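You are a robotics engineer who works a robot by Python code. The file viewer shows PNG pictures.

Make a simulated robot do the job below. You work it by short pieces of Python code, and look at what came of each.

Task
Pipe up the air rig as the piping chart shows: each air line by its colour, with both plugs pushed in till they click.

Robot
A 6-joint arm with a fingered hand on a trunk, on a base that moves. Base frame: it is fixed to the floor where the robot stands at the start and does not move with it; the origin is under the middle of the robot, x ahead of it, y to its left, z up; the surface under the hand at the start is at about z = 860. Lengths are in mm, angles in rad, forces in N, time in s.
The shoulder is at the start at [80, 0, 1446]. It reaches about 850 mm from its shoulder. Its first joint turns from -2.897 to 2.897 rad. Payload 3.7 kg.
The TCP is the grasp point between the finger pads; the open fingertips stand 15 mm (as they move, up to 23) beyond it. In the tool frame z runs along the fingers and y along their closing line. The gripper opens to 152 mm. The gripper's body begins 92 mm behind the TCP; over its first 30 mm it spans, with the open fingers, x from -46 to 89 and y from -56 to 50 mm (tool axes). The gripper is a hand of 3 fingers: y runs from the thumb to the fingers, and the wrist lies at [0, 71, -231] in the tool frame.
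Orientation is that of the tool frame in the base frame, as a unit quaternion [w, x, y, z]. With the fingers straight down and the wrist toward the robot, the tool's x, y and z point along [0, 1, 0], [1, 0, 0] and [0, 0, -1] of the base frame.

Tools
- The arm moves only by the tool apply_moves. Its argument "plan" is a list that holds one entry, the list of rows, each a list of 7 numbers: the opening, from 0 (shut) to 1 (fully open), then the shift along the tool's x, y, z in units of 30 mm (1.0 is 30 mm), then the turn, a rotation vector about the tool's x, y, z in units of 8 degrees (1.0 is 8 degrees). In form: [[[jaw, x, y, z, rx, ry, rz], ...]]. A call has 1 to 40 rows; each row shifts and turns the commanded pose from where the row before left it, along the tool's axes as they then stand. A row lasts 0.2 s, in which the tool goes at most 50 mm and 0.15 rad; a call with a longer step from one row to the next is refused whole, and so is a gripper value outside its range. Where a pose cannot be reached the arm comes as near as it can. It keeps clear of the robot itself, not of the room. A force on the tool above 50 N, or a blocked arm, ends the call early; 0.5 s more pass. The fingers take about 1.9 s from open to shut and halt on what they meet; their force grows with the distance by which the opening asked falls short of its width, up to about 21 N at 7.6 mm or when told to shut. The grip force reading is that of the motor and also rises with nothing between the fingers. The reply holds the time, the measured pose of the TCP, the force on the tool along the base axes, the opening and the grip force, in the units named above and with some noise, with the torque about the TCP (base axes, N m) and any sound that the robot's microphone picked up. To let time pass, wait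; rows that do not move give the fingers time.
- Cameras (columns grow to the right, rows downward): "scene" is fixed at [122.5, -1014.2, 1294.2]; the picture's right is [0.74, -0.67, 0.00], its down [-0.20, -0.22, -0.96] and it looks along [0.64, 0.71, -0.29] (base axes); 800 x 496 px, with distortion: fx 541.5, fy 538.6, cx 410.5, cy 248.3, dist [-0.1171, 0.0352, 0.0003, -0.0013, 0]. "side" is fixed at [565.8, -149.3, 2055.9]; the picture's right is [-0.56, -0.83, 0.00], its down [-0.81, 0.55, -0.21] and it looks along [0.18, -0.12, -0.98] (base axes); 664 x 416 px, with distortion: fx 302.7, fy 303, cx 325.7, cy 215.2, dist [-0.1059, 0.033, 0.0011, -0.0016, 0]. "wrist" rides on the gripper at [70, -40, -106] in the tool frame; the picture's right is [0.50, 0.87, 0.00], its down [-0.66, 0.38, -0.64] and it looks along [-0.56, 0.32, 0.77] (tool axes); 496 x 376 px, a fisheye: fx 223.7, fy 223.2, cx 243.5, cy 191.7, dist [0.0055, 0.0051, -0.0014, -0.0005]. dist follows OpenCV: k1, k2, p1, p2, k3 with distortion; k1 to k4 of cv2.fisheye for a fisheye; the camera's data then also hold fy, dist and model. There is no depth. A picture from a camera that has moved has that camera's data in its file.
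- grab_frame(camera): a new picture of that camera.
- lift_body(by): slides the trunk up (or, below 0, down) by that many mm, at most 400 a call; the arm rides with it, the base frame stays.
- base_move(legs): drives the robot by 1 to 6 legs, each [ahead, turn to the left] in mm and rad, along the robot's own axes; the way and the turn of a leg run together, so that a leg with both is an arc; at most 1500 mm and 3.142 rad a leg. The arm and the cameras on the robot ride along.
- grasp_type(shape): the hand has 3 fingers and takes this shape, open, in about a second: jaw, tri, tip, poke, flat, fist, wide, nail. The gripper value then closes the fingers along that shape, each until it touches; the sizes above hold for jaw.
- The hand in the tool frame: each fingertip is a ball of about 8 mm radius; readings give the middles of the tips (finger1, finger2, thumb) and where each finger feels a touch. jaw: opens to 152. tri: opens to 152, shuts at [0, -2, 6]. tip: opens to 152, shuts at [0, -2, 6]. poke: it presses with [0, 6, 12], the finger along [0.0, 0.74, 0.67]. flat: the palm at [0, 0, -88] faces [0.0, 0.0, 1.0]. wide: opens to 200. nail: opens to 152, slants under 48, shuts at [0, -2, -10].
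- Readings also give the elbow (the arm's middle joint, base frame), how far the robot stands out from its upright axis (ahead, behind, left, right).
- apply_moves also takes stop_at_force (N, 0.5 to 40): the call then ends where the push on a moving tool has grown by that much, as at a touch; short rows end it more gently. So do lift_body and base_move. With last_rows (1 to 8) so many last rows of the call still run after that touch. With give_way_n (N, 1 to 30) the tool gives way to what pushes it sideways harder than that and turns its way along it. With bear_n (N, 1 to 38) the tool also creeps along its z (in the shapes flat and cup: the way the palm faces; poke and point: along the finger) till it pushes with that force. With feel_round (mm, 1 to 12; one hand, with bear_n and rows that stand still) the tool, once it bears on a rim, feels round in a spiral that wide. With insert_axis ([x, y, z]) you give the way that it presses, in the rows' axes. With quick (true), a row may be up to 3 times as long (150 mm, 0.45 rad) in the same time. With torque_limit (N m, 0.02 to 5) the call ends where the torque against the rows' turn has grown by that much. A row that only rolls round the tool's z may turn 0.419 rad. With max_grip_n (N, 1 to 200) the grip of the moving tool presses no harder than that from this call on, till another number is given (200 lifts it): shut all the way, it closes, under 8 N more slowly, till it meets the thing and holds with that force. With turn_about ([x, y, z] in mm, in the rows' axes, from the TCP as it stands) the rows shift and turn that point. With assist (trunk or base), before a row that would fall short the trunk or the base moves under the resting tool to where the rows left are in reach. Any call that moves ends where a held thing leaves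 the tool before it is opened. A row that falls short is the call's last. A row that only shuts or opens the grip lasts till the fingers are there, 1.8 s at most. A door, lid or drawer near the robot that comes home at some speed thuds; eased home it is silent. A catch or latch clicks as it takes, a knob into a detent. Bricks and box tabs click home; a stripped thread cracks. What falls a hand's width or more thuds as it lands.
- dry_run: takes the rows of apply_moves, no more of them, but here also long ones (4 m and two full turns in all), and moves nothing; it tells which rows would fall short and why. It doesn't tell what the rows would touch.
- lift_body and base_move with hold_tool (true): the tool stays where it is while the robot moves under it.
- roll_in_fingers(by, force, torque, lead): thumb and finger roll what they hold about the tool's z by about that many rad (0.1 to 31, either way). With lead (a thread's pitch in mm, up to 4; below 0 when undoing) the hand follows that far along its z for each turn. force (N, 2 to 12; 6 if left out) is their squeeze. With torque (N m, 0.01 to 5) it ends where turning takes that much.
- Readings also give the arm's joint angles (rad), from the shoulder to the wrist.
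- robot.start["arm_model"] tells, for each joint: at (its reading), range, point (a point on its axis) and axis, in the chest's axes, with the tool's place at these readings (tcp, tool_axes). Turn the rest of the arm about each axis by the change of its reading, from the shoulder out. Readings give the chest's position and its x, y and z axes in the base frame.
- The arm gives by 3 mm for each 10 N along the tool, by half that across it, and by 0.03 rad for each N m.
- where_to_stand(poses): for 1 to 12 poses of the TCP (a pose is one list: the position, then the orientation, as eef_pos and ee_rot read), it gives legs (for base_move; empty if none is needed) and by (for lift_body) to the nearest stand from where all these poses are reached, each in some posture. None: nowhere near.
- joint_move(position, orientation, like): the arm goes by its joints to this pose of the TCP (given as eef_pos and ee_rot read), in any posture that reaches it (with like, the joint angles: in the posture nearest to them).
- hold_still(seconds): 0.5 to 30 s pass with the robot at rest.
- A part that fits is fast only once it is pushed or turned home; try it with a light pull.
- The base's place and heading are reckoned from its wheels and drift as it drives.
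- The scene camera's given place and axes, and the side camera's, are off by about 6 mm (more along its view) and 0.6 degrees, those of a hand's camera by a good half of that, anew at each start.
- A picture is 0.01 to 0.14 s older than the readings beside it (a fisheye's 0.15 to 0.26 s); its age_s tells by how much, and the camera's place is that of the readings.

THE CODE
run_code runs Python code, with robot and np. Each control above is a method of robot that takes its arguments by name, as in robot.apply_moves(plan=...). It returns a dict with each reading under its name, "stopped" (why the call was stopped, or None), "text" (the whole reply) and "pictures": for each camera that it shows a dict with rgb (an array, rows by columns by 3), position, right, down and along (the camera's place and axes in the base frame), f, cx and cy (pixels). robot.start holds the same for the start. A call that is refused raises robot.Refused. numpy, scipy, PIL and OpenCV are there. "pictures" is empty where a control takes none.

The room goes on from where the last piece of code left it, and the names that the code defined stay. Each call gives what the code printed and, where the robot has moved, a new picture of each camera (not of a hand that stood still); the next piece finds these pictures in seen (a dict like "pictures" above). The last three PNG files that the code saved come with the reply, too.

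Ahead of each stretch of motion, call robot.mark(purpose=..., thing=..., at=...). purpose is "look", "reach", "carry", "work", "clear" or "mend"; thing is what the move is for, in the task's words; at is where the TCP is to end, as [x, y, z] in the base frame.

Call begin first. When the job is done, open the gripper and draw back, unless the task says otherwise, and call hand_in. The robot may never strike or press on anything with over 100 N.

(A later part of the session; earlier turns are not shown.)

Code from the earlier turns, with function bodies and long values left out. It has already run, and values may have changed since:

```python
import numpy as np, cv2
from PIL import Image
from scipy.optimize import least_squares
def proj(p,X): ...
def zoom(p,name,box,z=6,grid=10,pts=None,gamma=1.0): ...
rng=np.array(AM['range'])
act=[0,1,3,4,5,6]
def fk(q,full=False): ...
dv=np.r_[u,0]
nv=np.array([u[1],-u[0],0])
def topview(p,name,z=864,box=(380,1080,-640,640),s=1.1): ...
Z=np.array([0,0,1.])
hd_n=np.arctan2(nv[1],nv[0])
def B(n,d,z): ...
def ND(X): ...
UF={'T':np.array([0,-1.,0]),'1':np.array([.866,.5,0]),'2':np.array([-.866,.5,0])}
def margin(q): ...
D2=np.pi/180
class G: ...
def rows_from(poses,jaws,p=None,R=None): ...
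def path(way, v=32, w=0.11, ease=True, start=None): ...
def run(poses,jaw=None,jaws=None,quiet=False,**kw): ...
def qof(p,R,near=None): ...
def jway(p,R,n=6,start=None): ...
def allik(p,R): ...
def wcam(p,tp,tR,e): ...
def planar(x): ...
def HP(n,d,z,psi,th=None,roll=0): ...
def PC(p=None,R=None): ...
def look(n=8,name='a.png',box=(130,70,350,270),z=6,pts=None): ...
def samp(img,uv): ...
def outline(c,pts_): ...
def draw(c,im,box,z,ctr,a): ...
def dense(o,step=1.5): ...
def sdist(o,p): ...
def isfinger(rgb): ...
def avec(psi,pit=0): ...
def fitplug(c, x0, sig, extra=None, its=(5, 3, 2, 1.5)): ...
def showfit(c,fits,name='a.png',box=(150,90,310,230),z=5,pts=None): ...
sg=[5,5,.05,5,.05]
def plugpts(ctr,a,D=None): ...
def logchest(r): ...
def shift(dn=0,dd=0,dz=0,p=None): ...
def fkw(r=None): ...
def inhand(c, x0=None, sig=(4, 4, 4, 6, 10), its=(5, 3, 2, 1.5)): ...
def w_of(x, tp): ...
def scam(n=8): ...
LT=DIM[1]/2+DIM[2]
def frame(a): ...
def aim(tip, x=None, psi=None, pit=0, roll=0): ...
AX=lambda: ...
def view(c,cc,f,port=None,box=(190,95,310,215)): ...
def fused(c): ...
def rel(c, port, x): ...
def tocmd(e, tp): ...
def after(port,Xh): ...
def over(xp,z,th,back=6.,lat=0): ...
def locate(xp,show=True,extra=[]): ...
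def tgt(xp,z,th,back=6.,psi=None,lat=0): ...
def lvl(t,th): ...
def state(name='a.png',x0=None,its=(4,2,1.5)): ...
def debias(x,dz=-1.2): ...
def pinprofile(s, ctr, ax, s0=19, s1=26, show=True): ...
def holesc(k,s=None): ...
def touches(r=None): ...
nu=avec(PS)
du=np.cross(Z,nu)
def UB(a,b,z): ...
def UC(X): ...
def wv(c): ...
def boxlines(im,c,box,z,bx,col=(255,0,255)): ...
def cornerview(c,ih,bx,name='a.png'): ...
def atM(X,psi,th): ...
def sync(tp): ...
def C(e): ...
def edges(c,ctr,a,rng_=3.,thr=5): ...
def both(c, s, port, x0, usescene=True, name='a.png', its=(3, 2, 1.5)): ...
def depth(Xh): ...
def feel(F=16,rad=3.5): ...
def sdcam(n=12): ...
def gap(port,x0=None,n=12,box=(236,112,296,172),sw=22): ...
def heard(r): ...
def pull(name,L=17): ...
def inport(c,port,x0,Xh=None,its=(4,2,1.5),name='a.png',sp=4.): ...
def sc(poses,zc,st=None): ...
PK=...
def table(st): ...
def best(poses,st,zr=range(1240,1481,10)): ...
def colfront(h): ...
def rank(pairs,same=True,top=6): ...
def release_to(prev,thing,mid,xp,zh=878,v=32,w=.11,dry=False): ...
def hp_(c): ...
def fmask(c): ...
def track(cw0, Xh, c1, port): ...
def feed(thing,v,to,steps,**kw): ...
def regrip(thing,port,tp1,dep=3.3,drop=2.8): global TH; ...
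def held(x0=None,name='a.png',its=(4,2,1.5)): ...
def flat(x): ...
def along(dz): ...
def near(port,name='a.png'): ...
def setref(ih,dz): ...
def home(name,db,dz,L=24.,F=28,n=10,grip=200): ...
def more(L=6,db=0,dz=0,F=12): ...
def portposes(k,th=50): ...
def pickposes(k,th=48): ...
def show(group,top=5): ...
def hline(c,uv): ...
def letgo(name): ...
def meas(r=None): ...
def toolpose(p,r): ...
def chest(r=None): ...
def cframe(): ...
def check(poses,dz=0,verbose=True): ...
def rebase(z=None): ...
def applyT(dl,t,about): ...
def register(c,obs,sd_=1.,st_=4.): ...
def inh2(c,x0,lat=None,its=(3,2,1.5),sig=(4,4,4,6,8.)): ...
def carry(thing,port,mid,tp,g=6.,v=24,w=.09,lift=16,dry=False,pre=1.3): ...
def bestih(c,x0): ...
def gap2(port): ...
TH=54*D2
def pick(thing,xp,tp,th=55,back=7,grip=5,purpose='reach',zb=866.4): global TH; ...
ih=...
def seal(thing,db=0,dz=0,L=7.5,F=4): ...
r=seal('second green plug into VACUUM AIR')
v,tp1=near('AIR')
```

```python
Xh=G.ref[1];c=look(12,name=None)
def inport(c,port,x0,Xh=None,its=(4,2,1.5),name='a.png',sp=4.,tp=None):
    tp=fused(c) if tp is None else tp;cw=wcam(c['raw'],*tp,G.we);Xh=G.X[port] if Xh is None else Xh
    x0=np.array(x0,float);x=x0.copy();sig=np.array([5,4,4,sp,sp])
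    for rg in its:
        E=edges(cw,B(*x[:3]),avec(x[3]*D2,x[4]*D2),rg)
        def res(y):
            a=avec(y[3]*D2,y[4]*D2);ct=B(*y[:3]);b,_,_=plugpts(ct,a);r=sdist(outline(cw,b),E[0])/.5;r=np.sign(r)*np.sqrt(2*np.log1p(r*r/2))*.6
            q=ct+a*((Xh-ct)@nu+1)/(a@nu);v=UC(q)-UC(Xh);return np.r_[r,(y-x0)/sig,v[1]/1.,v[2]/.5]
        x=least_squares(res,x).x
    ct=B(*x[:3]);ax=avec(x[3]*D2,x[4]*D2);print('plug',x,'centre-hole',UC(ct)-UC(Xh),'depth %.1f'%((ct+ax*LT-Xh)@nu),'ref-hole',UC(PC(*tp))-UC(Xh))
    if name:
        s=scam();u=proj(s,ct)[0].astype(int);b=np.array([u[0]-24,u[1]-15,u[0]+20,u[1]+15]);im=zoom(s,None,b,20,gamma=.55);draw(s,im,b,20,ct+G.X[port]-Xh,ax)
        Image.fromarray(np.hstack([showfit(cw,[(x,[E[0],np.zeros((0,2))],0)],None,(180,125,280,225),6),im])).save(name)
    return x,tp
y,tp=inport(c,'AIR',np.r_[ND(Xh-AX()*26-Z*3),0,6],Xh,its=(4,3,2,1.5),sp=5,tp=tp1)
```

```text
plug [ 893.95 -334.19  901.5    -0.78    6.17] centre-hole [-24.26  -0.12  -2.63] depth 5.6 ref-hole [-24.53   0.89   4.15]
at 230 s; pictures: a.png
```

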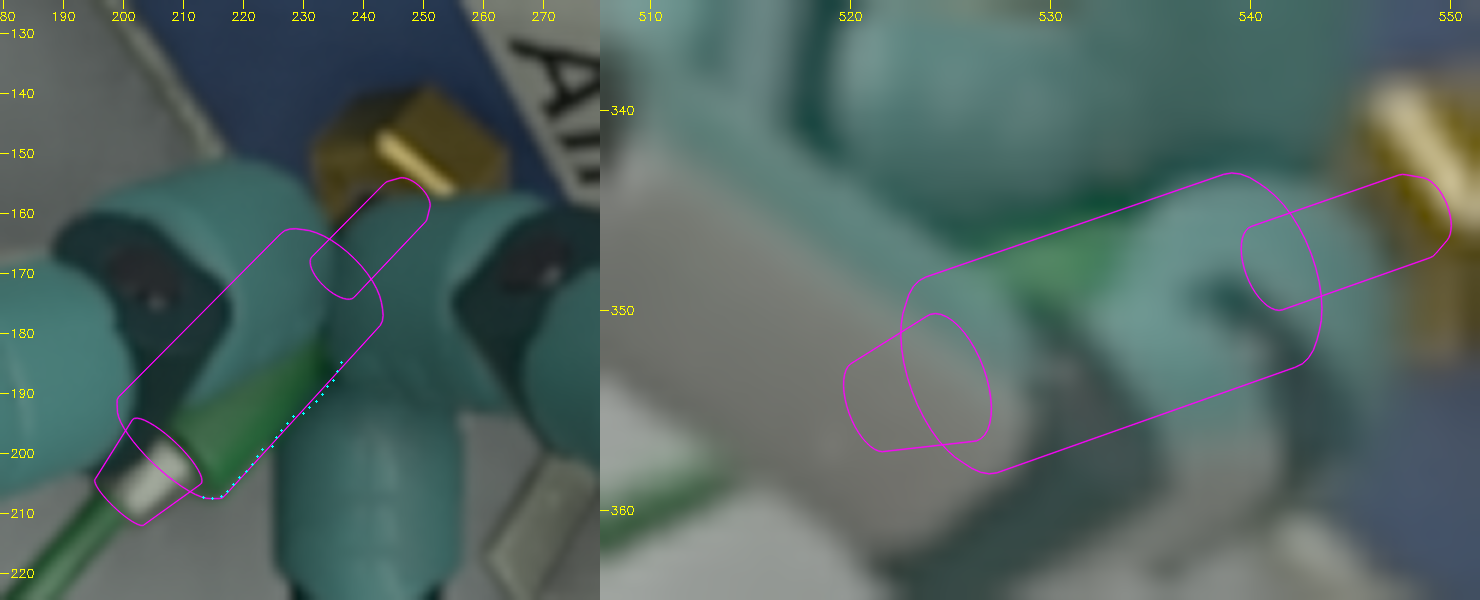

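```python
def regrip(thing,port,tp1,y,drop=None):
    global TH
    Xh=G.ref[1];ax=avec(y[3]*D2,y[4]*D2);P0=B(*y[:3])-ax*4.5;n0,d0,z0=ND(P0);d0=(d0+ND(Xh)[1])/2+.8
    z0=z0+.4*(Xh[2]-z0);sync(tp1);F=ND(np.array(G.r['force']));G.off=G.off+B(.3*F[0],0,.3*F[2])
    n1,d1,z1=ND(PC(*tp1));th0=TH/D2;ths=np.linspace(th0,78,int(np.ceil((78-th0)/4.6))+1)[1:];seq=[]
    for th in ths:
        t=(th-th0)/(78-th0);zr=np.interp(t,[0,.2,.4,.6,.8,1],[z1-z0,(z1-z0)*.35-1.5,-4.2,-6.6,-7.8,-8.3])
        seq.append((th,n0-.5+(n1-n0)*max(0,1-t*2.5),d0+(d1-d0)*max(0,1-t*2.5),z0+zr,np.interp(t,[0,.45,.8,1],[27,27,22,19])))
    P=[(G.p,G.R)]+[C(HP(n,d,z,G.psi/D2,th)) for th,n,d,z,w in seq];J=[25/152]+[w/152 for *_,w in seq]
    P+=[P[-1]]*3;J+=[0]*3;check(P)
    robot.mark(purpose='reach',thing=thing,at=list(map(float,P[-1][0]-G.off)))
    r=run(P,jaws=J,max_grip_n=5,quiet=True);TH=78*D2
    print('stop',r['stopped'],heard(r),'F',ND(np.array(r['force'])),'w',r['grip_width'],r['grip_force'],[lvl(t,78).round(1).tolist() for t in r['fingertips']])
    c=look(12,name=None);return inport(c,port,np.r_[y[:2],(y[2]+Xh[2])/2,0,y[4]/2],Xh)
y,tp=regrip('deep grip on the green plug in VACUUM AIR','AIR',tp1,y)
```

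```text
rows 9 min margin 0.48 min elbow z 1126.0 min q4 0.86 max dq 0.15 end [-0.05  0.28  0.86  1.16 -1.24 -0.59]
stop None [] F [-0.1  -0.35 -0.1 ] w 19.6 3.3 [[4.0, 0.1, 24.4], [-0.5, -12.2, 3.2], [-0.9, 13.6, 1.3]]
plug [ 894.45 -332.13  901.94   -0.91    4.8 ] centre-hole [-23.74   1.93  -2.19] depth 6.2 ref-hole [-29.01   1.91 -10.41]
at 234 s; pictures: scene, wrist, side, a.png
```

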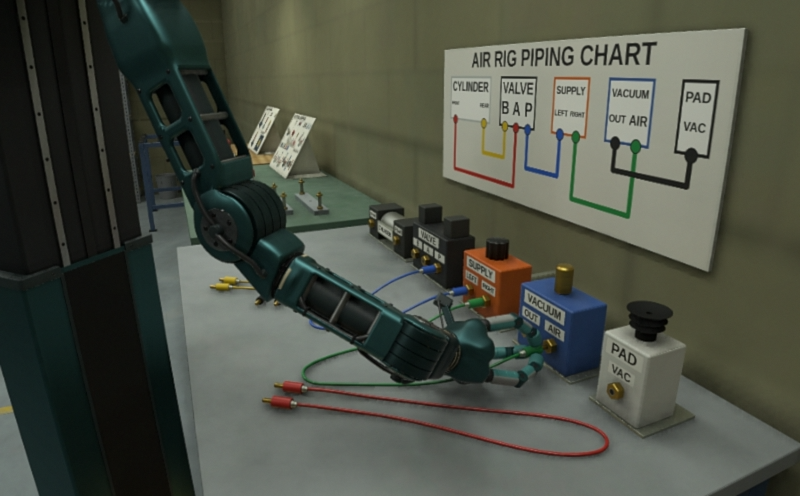

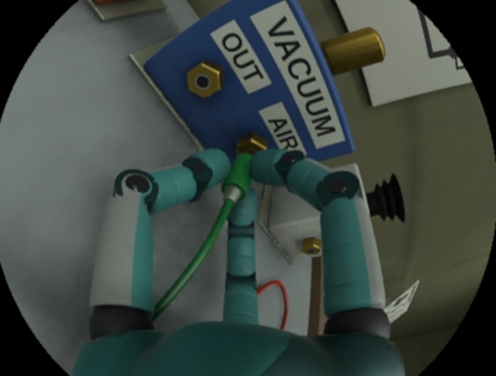

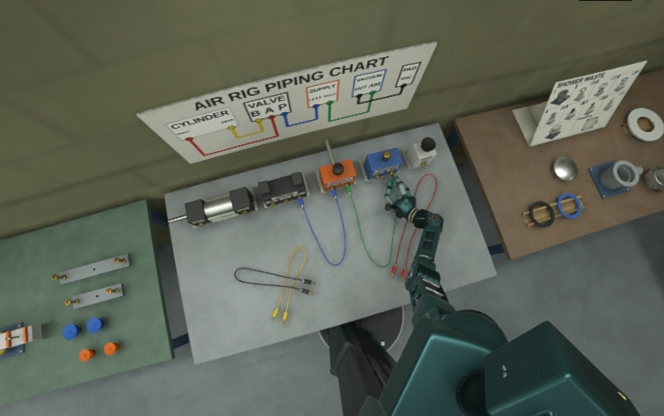

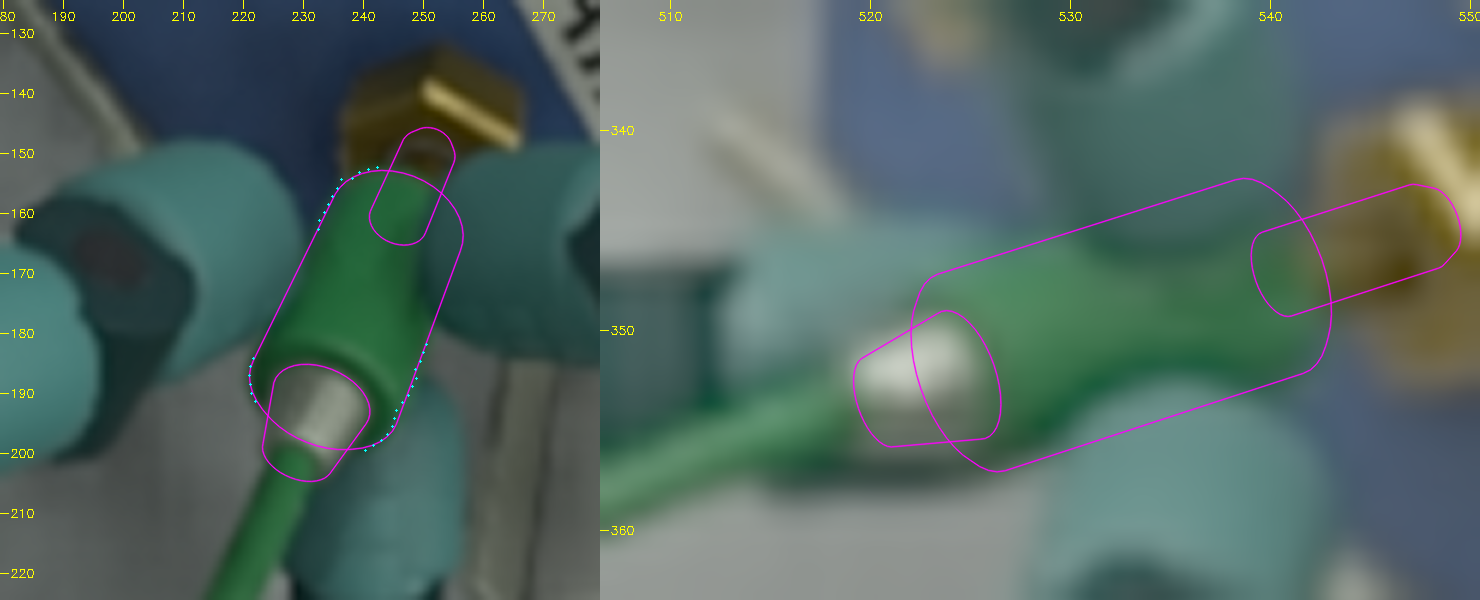

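```python
def seat(name,port,db,dz,L=27.5):
    r=home(name+' into '+port,db,dz,L=L,F=36,n=11)
    if not heard(r) and not r['stopped']:r=more(6)
    if heard(r) and 'snap' in heard(r)[0]:
        F=-ND(np.array(r['force']))[0];r=pull('the '+name+' in '+port,min(26,9+.5*max(F,8)))
    c=look(8,name=None);Xh=G.ref[1];return inport(c,port.split()[-1],np.r_[ND(Xh-AX()*14.5),0,0],Xh,sp=2)
y,tp=seat('green plug','VACUUM AIR',-.5,2.3)
```

```text
push: stop None ['heard: snap'] F [-21.63  -1.46   4.6 ] moved [15.55 -0.99  1.2 ] cmd-meas [13.3   0.78  2.63] w 20.4 21.0 [[2.1, -0.4, 22.6], [-2.4, -10.3, 3.7], [-1.3, 12.4, 2.9]]
pull: None [] F [ 6.19 -1.53  1.2 ] ['mean force: [5.85, -2.78, 0.67]'] moved [-0.92 -0.09  0.9 ]
plug [ 905.25 -333.58  904.26    0.79   -0.38] centre-hole [-12.95   0.42   0.13] depth 17.1 ref-hole [-16.71   0.24  -8.05]
at 238 s; pictures: scene, wrist, side, a.png
```

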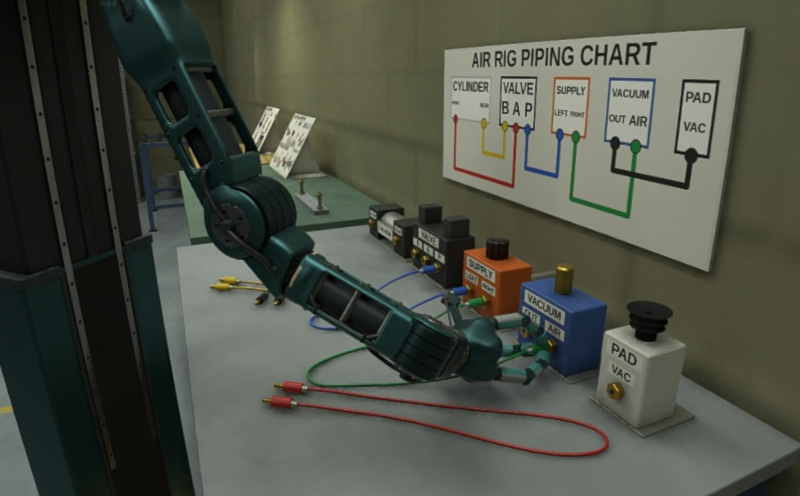

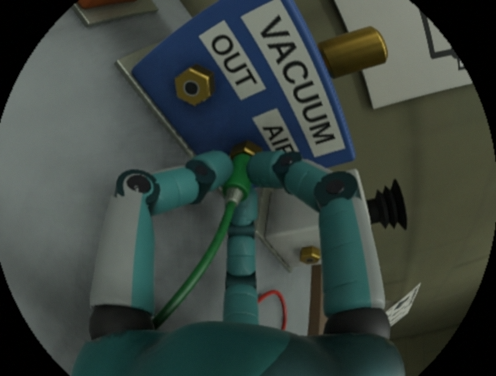

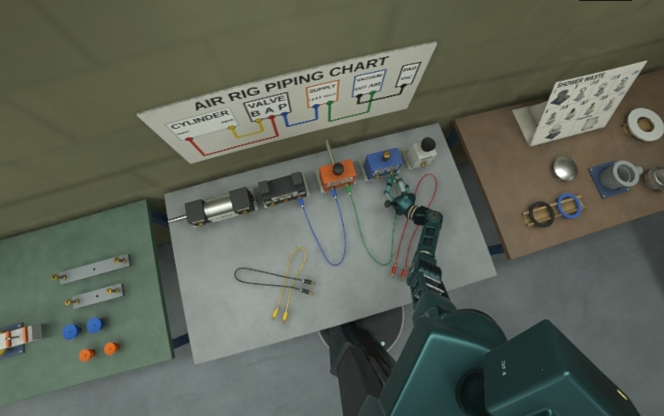

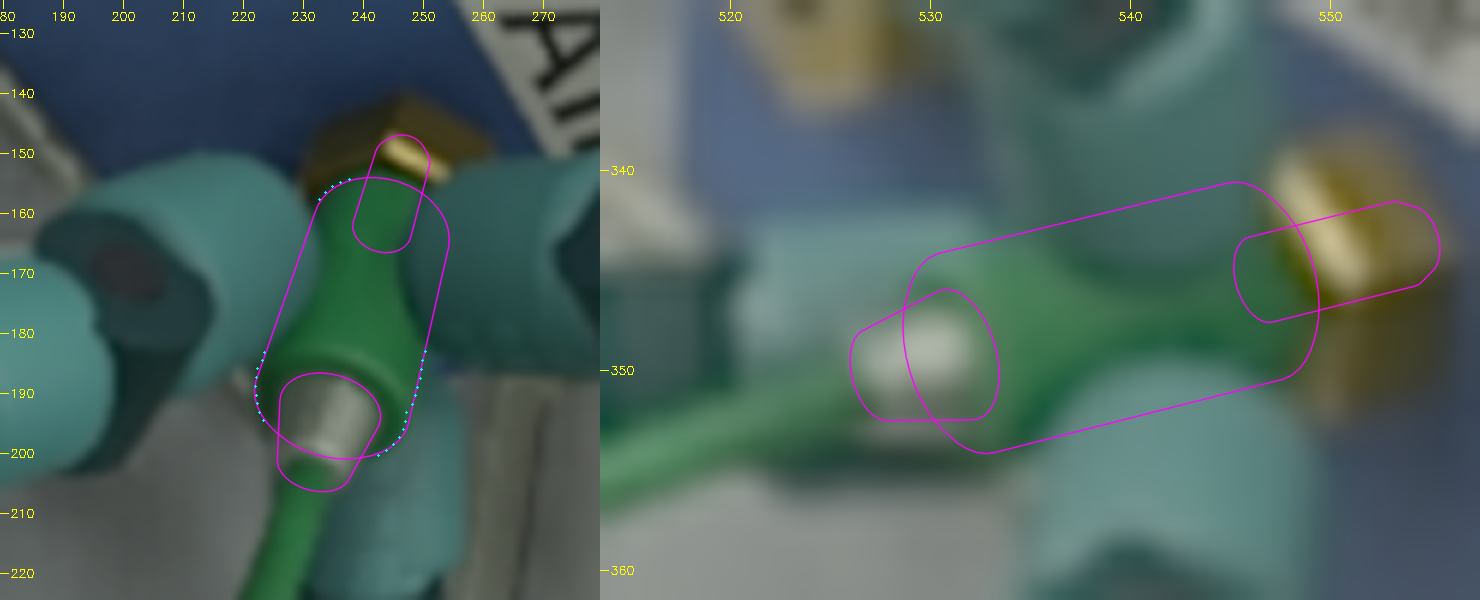

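```python
sd=sdcam();s=scam()
topview(sd,'a.png',z=867,box=(460,760,40,400),s=3)
def stand(): return [*ND(G.chest)[:2],G.head-hd_n]
st1=stand();zs=list(range(1300,1461,20));print('      ',zs)
for k,P_ in dict(kF=pickposes('kF',42),kN=pickposes('kN',42),kN55=pickposes('kN',55),OUT=portposes('OUT',42),VAC=portposes('VAC',42),VAC55=portposes('VAC',55)).items():print('%6s'%k,' '.join('%5.2f'%max(-1,sc(P_,z,st1)) for z in zs))
for k in('kF','kN'):
    n,d,h=PK[k];f=fitplug(s,[n,d,G.zp,h,0],np.array([4,4,.05,5,.05]),its=(2,1.5,1.));print(k,f[0],f[2],qof(*pickposes(k,42)[0]+Z*0) if False else '')
print(G.r['joint angles'])
for dz in(-40,-60):
    p,R=pickposes('kF',42)[0];o,Rb=chest();print([q.round(2) for q in allik(Rb.T@(p-o-Z*dz),Rb.T@R)])
```

```text
[1300, 1320, 1340, 1360, 1380, 1400, 1420, 1440, 1460]
    kF -0.11 -0.06  0.00  0.06  0.13  0.20  0.28  0.18  0.01
    kN -0.16 -0.10 -0.05  0.01  0.08  0.15  0.23  0.17 -0.01
  kN55 -0.13 -0.06  0.02  0.07 -1.00 -1.00 -1.00 -1.00 -1.00
   OUT  0.00  0.05  0.10  0.15  0.21  0.26  0.32  0.38  0.28
   VAC  0.01  0.06  0.12  0.07 -1.00 -1.00 -1.00 -1.00 -1.00
 VAC55  0.12  0.17  0.21  0.07 -1.00 -1.00 -1.00 -1.00 -1.00
kF [ 595.86  104.08  866.93 -116.75   -0.  ] [0.92 1.78 0.05 2.41 0.05] 
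kN [ 562.53  119.93  866.93 -120.91    0.  ] [0.71 1.33 0.05 1.89 0.05] 
[-0.059, 0.325, 0.0, 0.801, 1.176, -1.227, -0.609]
[array([-1.88,  0.54,  0.  ,  0.94, -0.6 , -1.79, -2.34]), array([-1.88,  0.54,  0.  ,  0.94,  2.54,  1.79,  0.8 ])]
[array([-1.88,  0.52,  0.  ,  1.05, -0.61, -1.86, -2.39]), array([-1.88,  0.52,  0.  ,  1.05,  2.53,  1.86,  0.75])]
at 238 s; pictures: a.png
```

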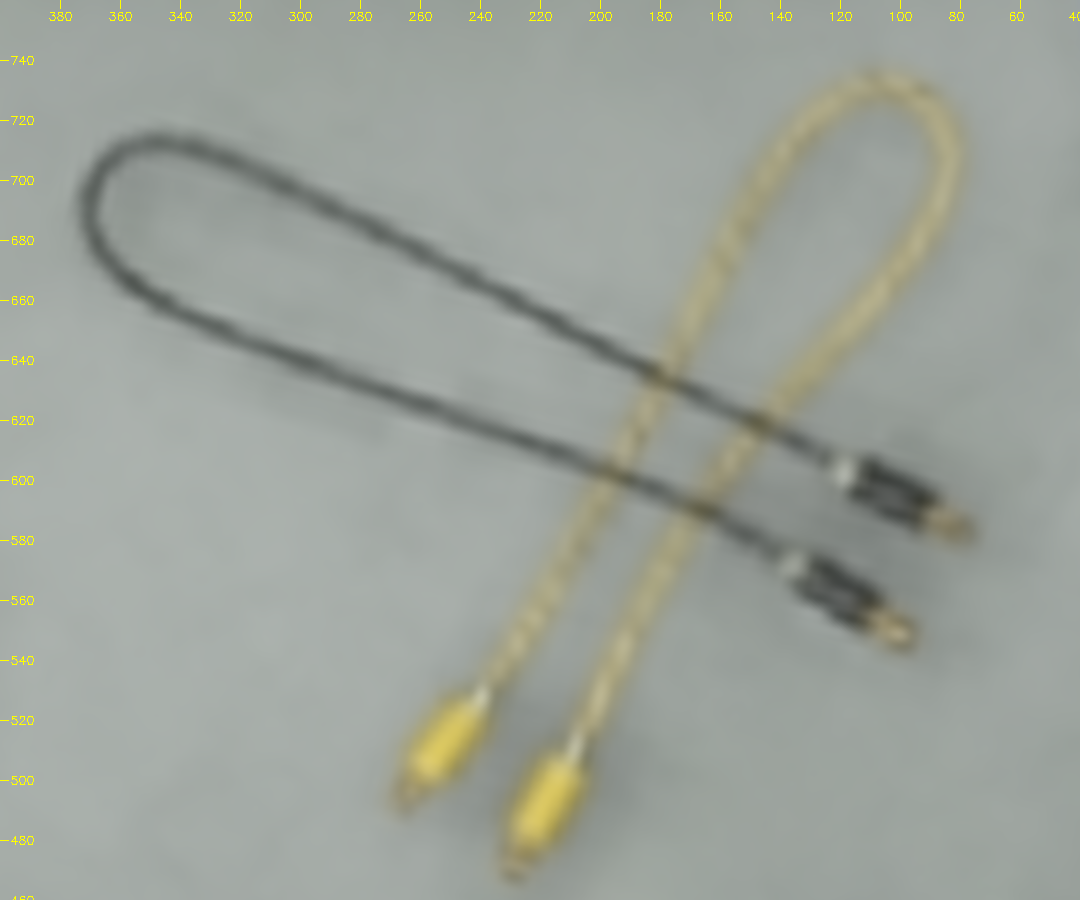

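```python
xp=np.array([596,104.5,G.zp,-117,0.]);TH=42*D2
A_=HP(848,-322,955,-6,66);B_=tgt(xp,935,42,9)
mid=[A_]+jway(*B_,n=5,start=A_)
for p,R in mid:
    zt=R[:,2];print(ND(PC(p,R)).round(),round(np.degrees(np.arccos(-zt[2]))),round(np.degrees(np.arctan2(zt@dv,zt@nv))))
mid2=[A_,HP(780,-200,965,-35,54),HP(680,-20,965,-80,45),tgt(xp,930,42,5)]
for m in(mid,mid2):
    P=path([(G.p+B(-10,0,20),G.R)]+m,v=36,w=.13);o=check(P)
print(robot.dry_run(plan=[rows_from(P,[25/152]*len(P))])['text'])
check([tgt(xp,z,42,7) for z in(904,878,866)],dz=-26);
```

```text
[ 848. -322.  955.] 66 -6
[ 881. -164.  933.] 65 26
[837. -14. 904.] 54 64
[744.  76. 881.] 39 110
[656. 104. 886.] 30 177
[600. 113. 935.] 42 -117
rows 39 min margin 0.12 min elbow z 1107.0 min q4 0.91 max dq 0.36 end [-1.88  0.52  1.08 -0.62 -1.89 -2.41]
rows 21 min margin -0.06 min elbow z 1103.0 min q4 0.91 max dq 6.12 end [-1.88  0.51  1.08 -0.62 -1.88 -2.4 ]
would fall short: row 15, 16, 17, 18, 19, 20, 21 (row 15: joint 6 at its end (1 is at the shoulder); short by 10.0 mm and 0.035 rad; another posture of the arm reaches the last pose; with assist the robot looks for a place from which the rows are in reach)
fingertips at the last pose, as now bent (base frame): [[597.0, -91.0, 945.0], [599.0, -74.0, 932.0], [617.0, -90.0, 932.0]]
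rows 3 min margin 0.13 min elbow z 1141.0 min q4 0.86 max dq 0.13 end [-1.88  0.55  0.86 -0.59 -1.73 -2.3 ]
at 238 s; pictures: scene, wrist, side
```

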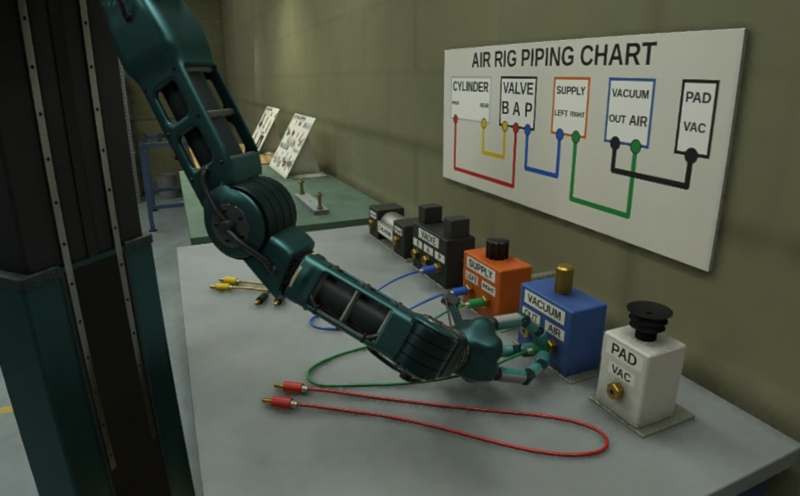

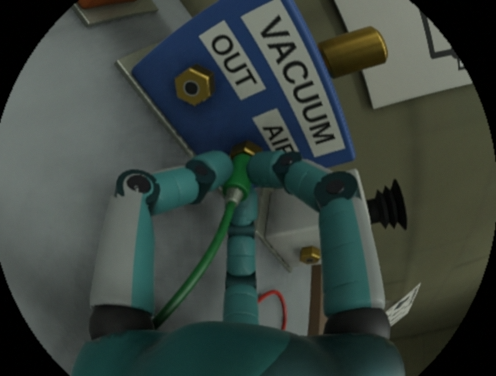

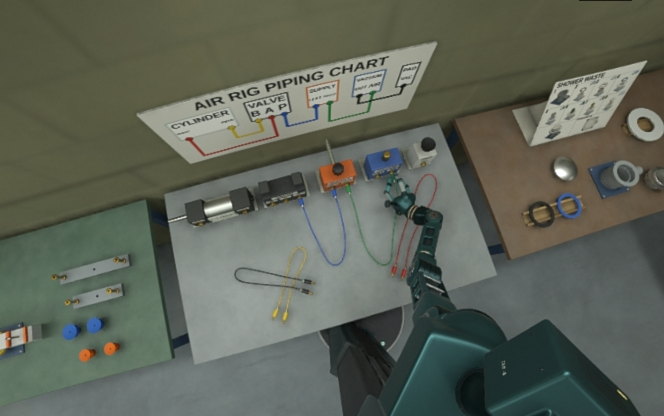

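```python
mid=[HP(846,-318,955,2,64),HP(812,-215,972,38,50),HP(752,-85,968,85,40),HP(680,20,955,135,34),HP(625,85,940,190,35),tgt(xp,912,42,8)]
P=path([(G.p+B(-10,0,20),G.R)]+mid,v=40,w=.14);o=check(P);print(o[::3].round(2))
print(robot.dry_run(plan=[rows_from(P,[25/152]*len(P))[:40]])['text'])
```

```text
rows 36 min margin -0.47 min elbow z 1112.0 min q4 0.92 max dq 0.32 end [-1.88  0.53  0.97 -0.6  -1.81 -2.35]
[[  -0.05    0.27    0.92    1.15   -1.26   -0.54    0.75 1126.96]
 [  -0.04    0.12    1.56    0.88   -1.67   -0.      0.33 1111.5 ]
 [  -0.15    0.2     1.6     0.79   -2.03   -0.05   -0.02 1118.99]
 [  -0.32    0.27    1.58    0.67   -2.25   -0.19   -0.25 1126.27]
 [  -0.53    0.3     1.57    0.49   -2.4    -0.4    -0.39 1130.78]
 [  -0.76    0.34    1.53    0.28   -2.47   -0.67   -0.46 1135.41]
 [  -1.      0.36    1.5     0.05   -2.47   -0.96   -0.47 1138.43]
 [  -1.22    0.4     1.42   -0.16   -2.42   -1.26   -0.41 1144.91]
 [  -1.41    0.44    1.32   -0.31   -2.32   -1.54   -0.32 1152.51]
 [  -1.57    0.48    1.23   -0.43   -2.19   -1.81   -0.18 1158.97]
 [  -1.72    0.53    1.08   -0.52   -2.03   -2.05   -0.02 1168.8 ]
 [  -1.85    0.54    0.98   -0.59   -1.85   -2.29    0.15 1171.23]]
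would fall short: row 7, 8, 9, 10, 11, 12, 13, 14, 15, 16, 17, 18, 19, 20, 21, 22, 24, 31, 32, 33, 34, 35 (row 7: joint 5 at its end (1 is at the shoulder); short by 3.0 mm and 0.017 rad; another posture of the arm reaches the last pose; with assist the robot looks for a place from which the rows are in reach)
fingertips at the last pose, as now bent (base frame): [[599.0, -89.0, 927.0], [601.0, -71.0, 915.0], [618.0, -88.0, 914.0]]
at 238 s; pictures: scene, wrist, side
```

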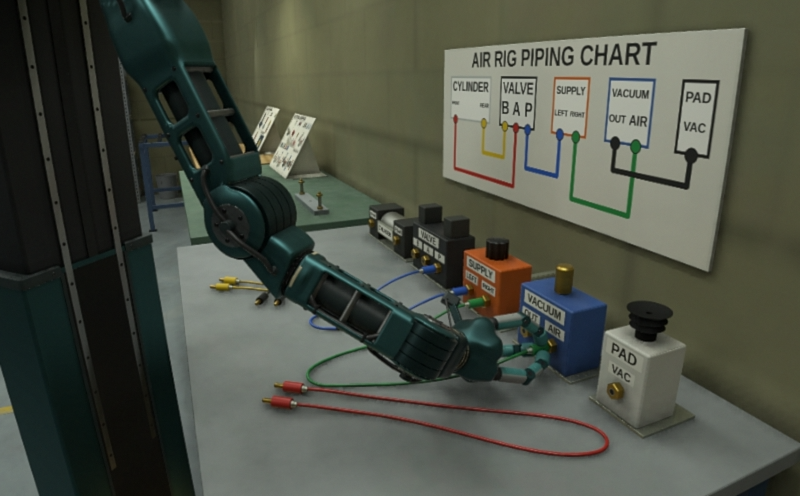

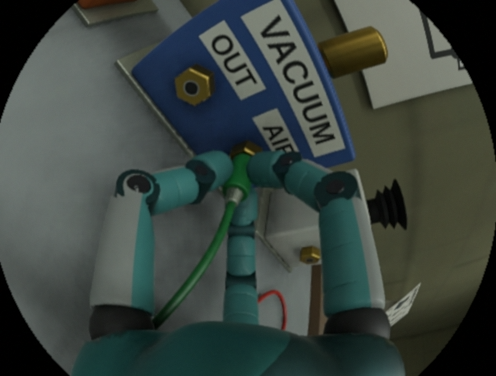

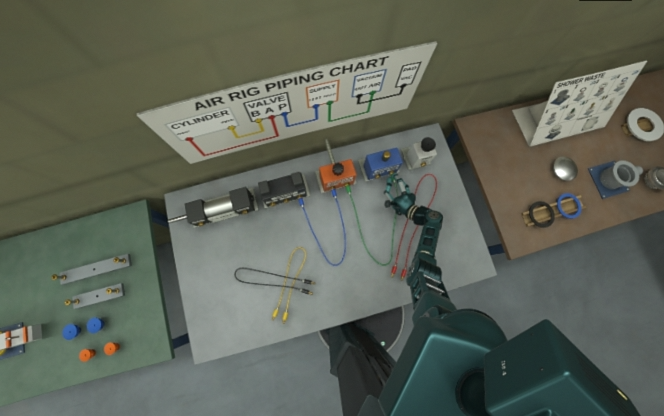

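```python
from scipy.interpolate import CubicSpline
HPTS=np.array([[0,0,6,26],[70,-40,-106,24],[0,71,-231,58],[0,0,-110,55],[0,-55,-43,14],[47,27,-43,14],[-47,27,-43,14]],float)
def wpose(q6,dz=0):
    q=np.zeros(7);q[act]=q6;pp,RR=fk(q);o,Rb=chest();return o+Z*dz+Rb@pp,Rb@RR
def q6of(e,dz=0,near=None):
    o,Rb=chest();qs=allik(Rb.T@(e[0]-o-Z*dz),Rb.T@e[1]);return max(qs,key=margin)[act]
def plan(ea,eb,th=None,zmin=935,dz=0,N=9,wth=3.,verbose=True,nmax=875):
    qa,qb=q6of(ea,dz),q6of(eb,dz);Q0=np.linspace(qa,qb,N+2)[1:-1];lo,hi=rng[act,0],rng[act,1];ut=UF['1']/np.linalg.norm(UF['1'])
    za,zb=PC(*ea)[2],PC(*eb)[2]
    def res(x):
        Q=np.vstack([qa,x.reshape(N,6),qb]);E=[wpose(q,dz) for q in Q];Pp=np.array([PC(*e) for e in E]);r=[(np.diff(Q,2,axis=0)*8).ravel(),np.diff(Q,axis=0).ravel()*1.5,np.diff(Pp,2,axis=0).ravel()/25,np.diff(Pp,axis=0).ravel()/70]
        for i in range(1,N+1):
            q=Q[i];p,R=E[i];W=p+HPTS[:,:3]@R.T;t=min(1,min(i,N+1-i)/1.5);zm=zmin*t+(1-t)*(za if i<N/2 else zb)
            r.append(np.clip(lo+.12-q,0,None)*60);r.append(np.clip(q-hi+.12,0,None)*60);r.append([max(0,.72-q[2])*30])
            r.append([max(0,zm-Pp[i,2])/3]);r.append(np.clip(zm-22-(W[:,2]-HPTS[:,3]),0,None)/3)
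            r.append(np.clip(np.minimum(W@nv+HPTS[:,3]-nmax-22,1040-W[:,2]+HPTS[:,3]),0,None)/3);r.append(np.clip(W@nv+HPTS[:,3]-990,0,None)/3)
            if th is not None:
                a=R@(np.sin(th*D2)*np.array([0,0,1.])+np.cos(th*D2)*ut);l=R@np.cross([0,0,1.],ut);r.append([a[2]*wth,l[2]*wth*.7])
        return np.concatenate(r)
    so=least_squares(res,Q0.ravel(),max_nfev=60);Q=np.vstack([qa,so.x.reshape(N,6),qb]);cs=CubicSpline(np.arange(N+2),Q,bc_type='natural')
    W=[wpose(q,dz) for q in cs(np.linspace(0,N+1,2*(N+1)+1))][1:-1]+[eb]
    if verbose:
        for p,R in W[1::2]:
            a=R@(np.sin((th or 45)*D2)*np.array([0,0,1.])+np.cos((th or 45)*D2)*ut);l=R@np.cross([0,0,1.],ut)
            print(ND(PC(p,R)).round(),'head %d pitch %d roll %d'%(np.degrees(np.arctan2(a@dv,a@nv)),np.degrees(np.arcsin(a[2])),np.degrees(np.arcsin(l[2]))))
    return W
A_=HP(852,-322,948,0,68);B_=tgt(xp,912,42,8)
W=plan(A_,B_,th=50,wth=1.)
P=path([(G.p+B(-10,0,20),G.R),A_]+W,v=40,w=.14);o=check(P)
```

```text
[ 855. -267.  944.] head 26 pitch 16 roll 13
[ 852. -212.  942.] head 52 pitch 12 roll 24
[ 843. -159.  941.] head 77 pitch 5 roll 31
[ 828. -108.  940.] head 102 pitch -1 roll 34
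[807. -59. 938.] head 126 pitch -8 roll 33
[780. -14. 937.] head 151 pitch -13 roll 29
[746.  26. 936.] head 176 pitch -15 roll 22
[704.  61. 935.] head -160 pitch -14 roll 15
[654.  89. 927.] head -139 pitch -11 roll 7
[600. 112. 912.] head -117 pitch -7 roll 0
rows 35 min margin 0.12 min elbow z 1110.0 min q4 0.92 max dq 0.34 end [-1.88  0.53  0.97 -0.6  -1.81 -2.35]
at 238 s; pictures: none, as the robot has not moved
```

```python
A_=HP(852,-322,952,0,68);W=plan(A_,B_,th=50,wth=1.,zmin=946,verbose=False)
H_=tgt(xp,879,42,7,lat=1.07)
P=path([(G.p+B(-10,0,20),G.R),A_]+W+[H_],v=40,w=.14);o=check(P)
d=robot.dry_run(plan=[rows_from(P,[25/152]*len(P))[:40]])['text'];print(d)
if 'would fall short' not in d:
    letgo('green plug in VACUUM AIR')
    P=path([(G.p+B(-10,0,20),G.R)]+[(p+G.o,R) for p,R in[A_]+W+[H_]],v=40,w=.14)
    robot.mark(purpose='reach',thing='first black plug',at=list(map(float,tgt(xp,868,42,7)[0])))
    r=run(P+[P[-1]],jaw=25)
    xp,tp,cw=locate(xp)
```

```text
rows 36 min margin 0.12 min elbow z 1110.0 min q4 0.77 max dq 0.35 end [-1.88  0.57  0.77 -0.59 -1.67 -2.26]
every row is in reach
fingertips at the last pose, as now bent (base frame): [[599.0, -91.0, 894.0], [601.0, -73.0, 882.0], [618.0, -90.0, 881.0]]
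cmd-true [-4.76  1.4   1.46] []
t 247.5 stop None ND [598.68 109.51 890.2 ] err [ 1.27  0.71 -2.04] 0.003 F [-1.01 -0.76  0.1 ] w 24.8 0.0 tips [[18.0, 10.3, 6.2], [-18.2, 10.3, 6.0], [0.5, -20.3, 5.6]] q [-1.878, 0.574, 0.0, 0.773, -0.585, -1.676, -2.264] chest z 1446.7
   > joints allow a turn about the tool's z of: [0.349, -0.698]
plug [ 595.95  105.82  866.93 -118.93   -0.  ] inliers 47 from pinch: ahead 6.9 left -0.7 up -12.7
at 248 s; pictures: scene, wrist, side, a.png
```

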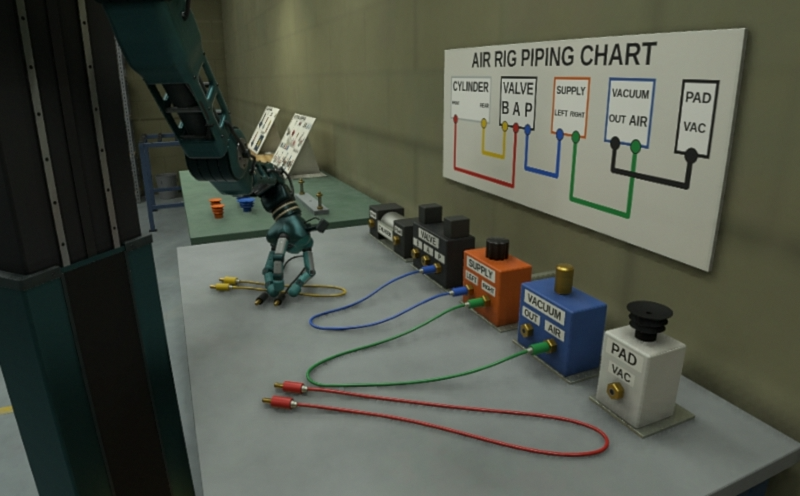

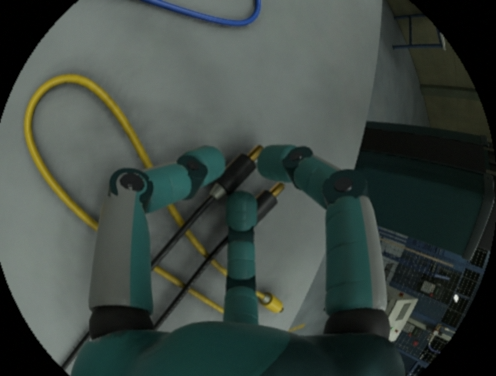

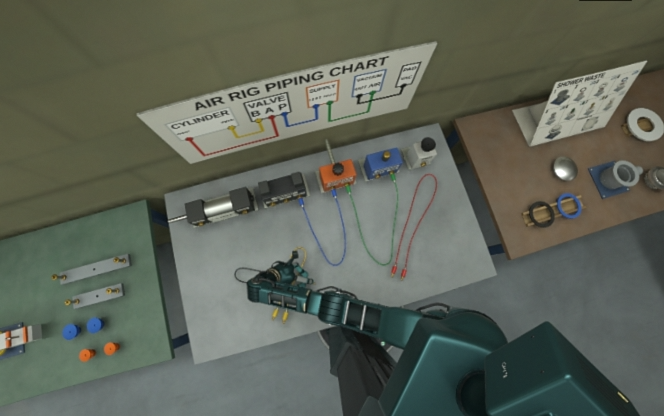

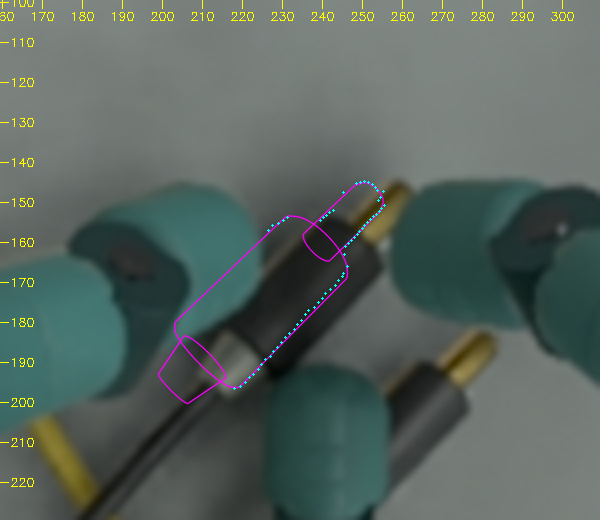

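```python
def coarse(cw,xp,R=9,Y=6):
    lg=np.sqrt(cv2.GaussianBlur(cw['rgbf'].astype(np.float32),(0,0),.7)+1)*16;fm=cv2.dilate(isfinger(cw['rgbf']).astype(np.uint8),np.ones((3,3)))[...,None].repeat(3,-1).astype(np.float32);best=(-1,None)
    for dy in np.arange(-Y,Y+.1,3):
        a=avec((xp[3]+dy)*D2);b,p,fe=[outline(cw,x) for x in plugpts(B(*xp[:3]),a)];pts=[];ns=[]
        for o,oth in((b,(p,fe)),(p,(b,))):
            q,n=dense(o,1.5);k=np.ones(len(q),bool)
            for x in oth:k&=sdist(x,q)>1.5
            pts.append(q[k]);ns.append(n[k])
        q,n=np.vstack(pts),np.vstack(ns);u0=proj(cw,B(*xp[:3]))[0]
        for dn in np.arange(-R,R+.1,1):
            for dd in np.arange(-R,R+.1,1):
                du_=proj(cw,B(xp[0]+dn,xp[1]+dd,xp[2]))[0]-u0;i_,o_=q+du_-n*1.3,q+du_+n*1.3
                g=np.minimum(np.linalg.norm(samp(lg,i_)-samp(lg,o_),axis=1),60)*(samp(fm,i_)[:,0]<.5)*(samp(fm,o_)[:,0]<.5)
                if g.sum()>best[0]:best=(g.sum(),[xp[0]+dn,xp[1]+dd,xp[2],xp[3]+dy,0])
    return np.array(best[1])
def locate(xp,show=True):
    c=look(name=None);tp=fused(c);cw=wcam(c['raw'],*tp,G.we);cw.update(tp=c['tp'],raw=c['raw'],rd=c['rd'])
    x=coarse(cw,[xp[0],xp[1],G.zp,xp[3],0]);f=fitplug(cw,x,sg,its=(2,1.5,1.5));a=avec(f[0][3]*D2);v=B(*f[0][:3])-PC(*tp)
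    print('plug',f[0],'from pinch: ahead %.1f left %.1f up %.1f'%(v@a,v@np.cross(Z,a),v[2]))
    if show:showfit(cw,[f],box=(160,100,310,230),z=4)
    return f[0],tp,cw
xp,tp,cw=locate(xp)
f=fitplug(cw,xp,np.array([8,8,8,5,5]),its=(2,1.5));print(f[0],f[2])
```

```text
plug [ 588.28  102.71  866.93 -119.72    0.  ] from pinch: ahead 13.4 left -5.7 up -12.7
[ 583.87  102.07  861.15 -116.69    3.83] [1.44 0.43 1.82 1.3  2.1 ]
at 248 s; pictures: a.png
```

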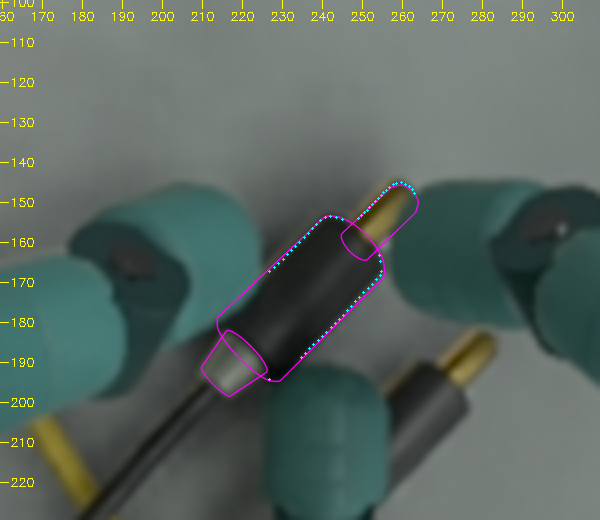

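```python
s=scam(12);T_=np.array([tp[0]+tp[1]@np.array(t) for t in G.r['fingertips']]);box=(245,255,325,315)
im=zoom(s,None,box,14,gamma=.6);b=np.array(box)
for t in T_:
    u=proj(s,t)[0];r_=abs(proj(s,t+Z*8)[0,1]-u[1]);cv2.circle(im,tuple(((u-b[:2]+.5)*14).astype(int)),int(r_*14),(255,0,255),1)
for k in('kF','kN'):
    f=fitplug(s,[*PK[k][:2],G.zp,PK[k][2],0],np.array([4,4,.05,5,.05]),its=(2,1.5,1.));print(k,f[0]);draw(s,im,b,14,B(*f[0][:3]),avec(f[0][3]*D2))
Image.fromarray(im).save('a.png')
x=coarse(cw,[555,118,G.zp,-120,0]);f=fitplug(cw,x,np.array([8,8,8,5,.05]),its=(2,1.5));print('kN wrist',x,f[0],f[2])
f=fitplug(cw,xp,np.array([8,8,8,5,.05]),its=(2,1.5));print('kF wrist',f[0],f[2])
print(ND(fkw()[0]),ND(meas()[0]),G.r['chest axes'],G.r['chest position'])
```

```text
kF [ 595.11  102.97  866.93 -117.01   -0.  ]
kN [ 562.21  119.93  866.93 -119.53    0.  ]
kN wrist [ 554.    121.    866.93 -123.      0.  ] [ 548.48  120.68  861.39 -123.21    0.  ] [2.63 0.3  2.36 0.78 0.05]
kF wrist [ 583.37  101.39  861.01 -118.69    0.  ] [1.54 0.52 1.87 0.61 0.05]
[598.49 107.67 891.32] [598.68 109.51 890.2 ] [[0.4742, -0.8804, 0.0004], [0.8804, 0.4742, 0.0003], [-0.0004, 0.0002, 1.0]] [295.3, -208.3, 1446.7]
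at 248 s; pictures: a.png
```

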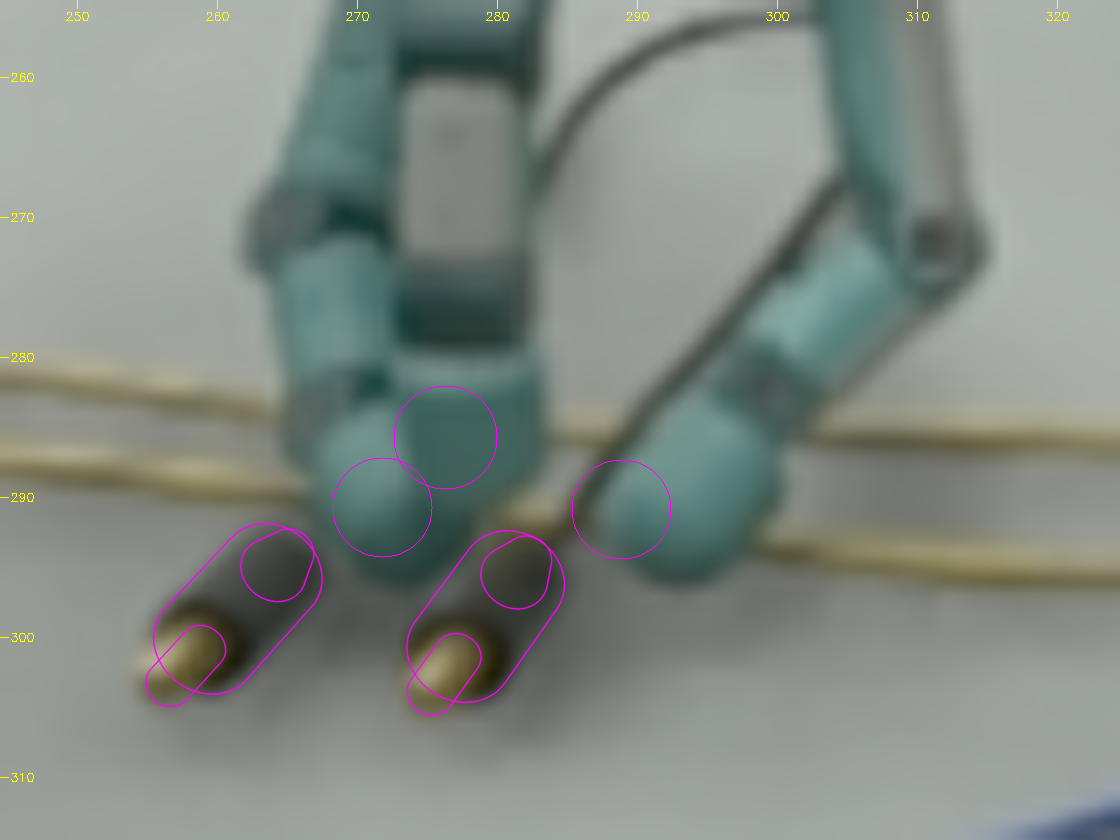

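```python
applyT(-.75*D2,B(0,-1,0),B(885,-335,0));print(stand())
xp,tp,cw=locate([594,105,0,-120.4],show=False)
ih,tp=pick('first black plug',xp,tp,th=42,grip=4,zb=867.0)
```

```text
[np.float64(346.21087125421053), np.float64(-105.3334290910101), np.float64(-0.7709455479501554)]
plug [ 594.03  105.58  866.93 -120.32    0.  ] from pinch: ahead 13.3 left -5.8 up -12.7
stop None ['mean force: [0.26, -1.02, 5.48]'] w 16.0 4.1 q [-1.878, 0.576, 0.0, 0.723, -0.571, -1.66, -2.203]
ref [598.53 110.24 868.6 ] in hand [ 5.48 -0.72 -1.97  1.41  1.81] +- [0.39 0.27 0.46 0.9  1.5 ] -> axis z 866.65 pitch 2.0 tips [[14.2, -0.0, 13.6], [0.8, -14.1, 1.5], [0.7, 15.5, 1.5]] touch [[15.3, -0.2, 7.3], [0.9, -8.3, 0.2], [1.5, 9.8, -1.6]]
at 250 s; pictures: scene, wrist, side, a.png
```

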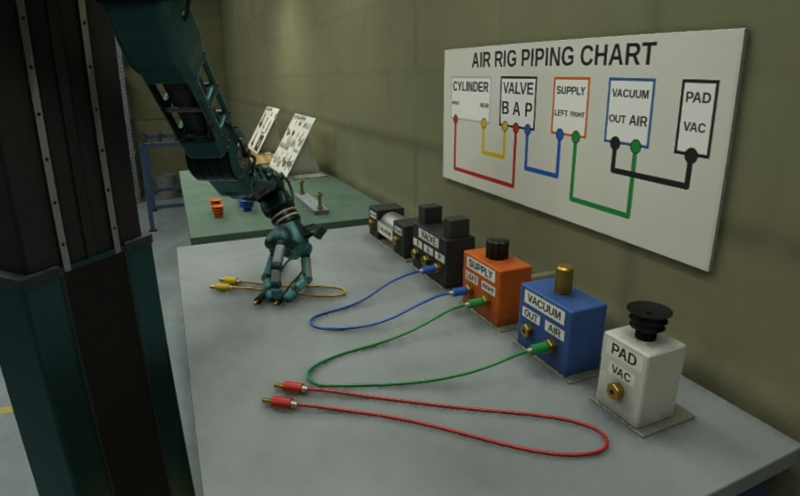

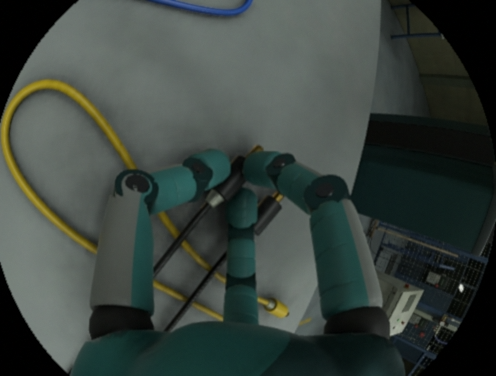

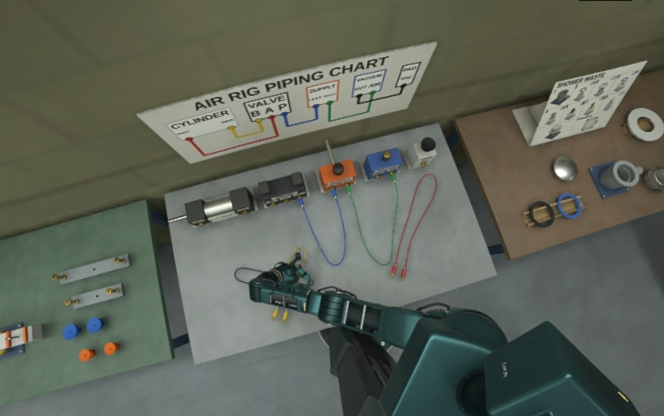

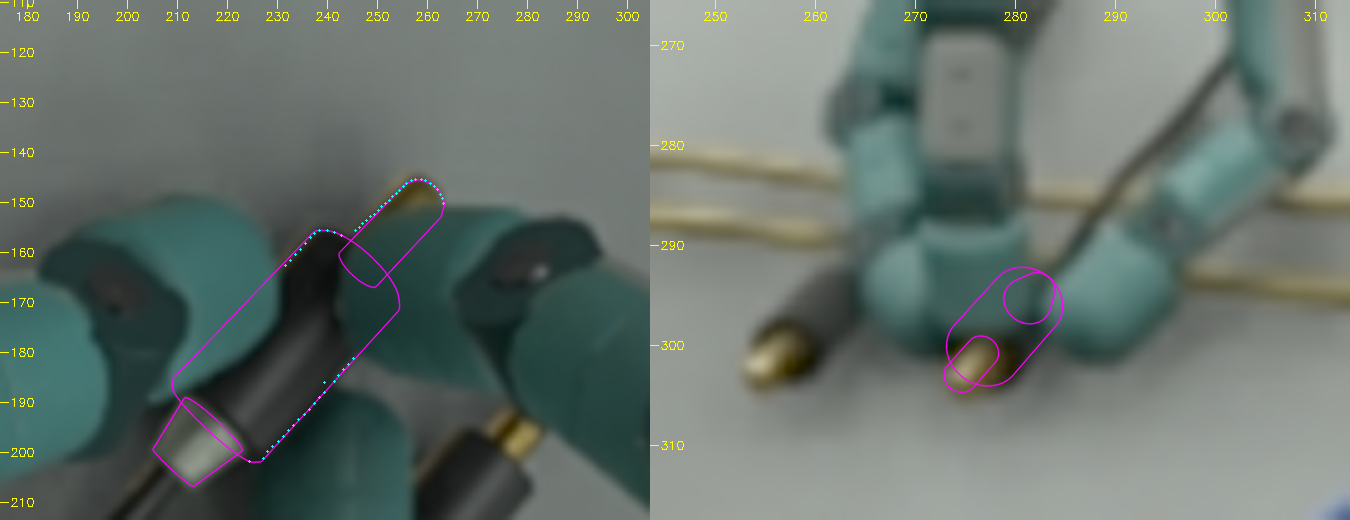

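```python
def meanF(r):
    l=[l for l in r['text'].split('\n') if l.startswith('mean force')];return np.array(eval(l[0][12:])) if l else np.array(r['force'])
def ease():
    dz=np.clip((meanF(G.r)[2]-1.3)/2.3,0,2.5);p0=G.p.copy()
    r=run([(p0+Z*dz*t,G.R) for t in(.5,1,1,1,1)],quiet=True)
    print('eased %.1f'%dz,'F',meanF(r),'w',r['grip_width'],r['grip_force'])
    ih,tp=held();G.ih=ih;return ih,tp
ih,tp=ease()
```

```text
eased 1.8 F [-0.13 -0.64  2.21] w 15.8 3.4
ref [598.72 111.28 869.21] in hand [ 5.65 -0.85 -2.64  1.1   2.17] +- [0.47 0.28 0.48 1.   1.68] -> axis z 866.58 pitch 2.2 tips [[14.2, -0.0, 13.6], [1.8, -14.6, 1.1], [0.7, 15.5, 1.5]] touch [[14.8, -0.8, 7.4], [0.1, -7.4, -0.5], [0.9, 7.6, 0.4]]
at 251 s; pictures: scene, wrist, side, a.png
```

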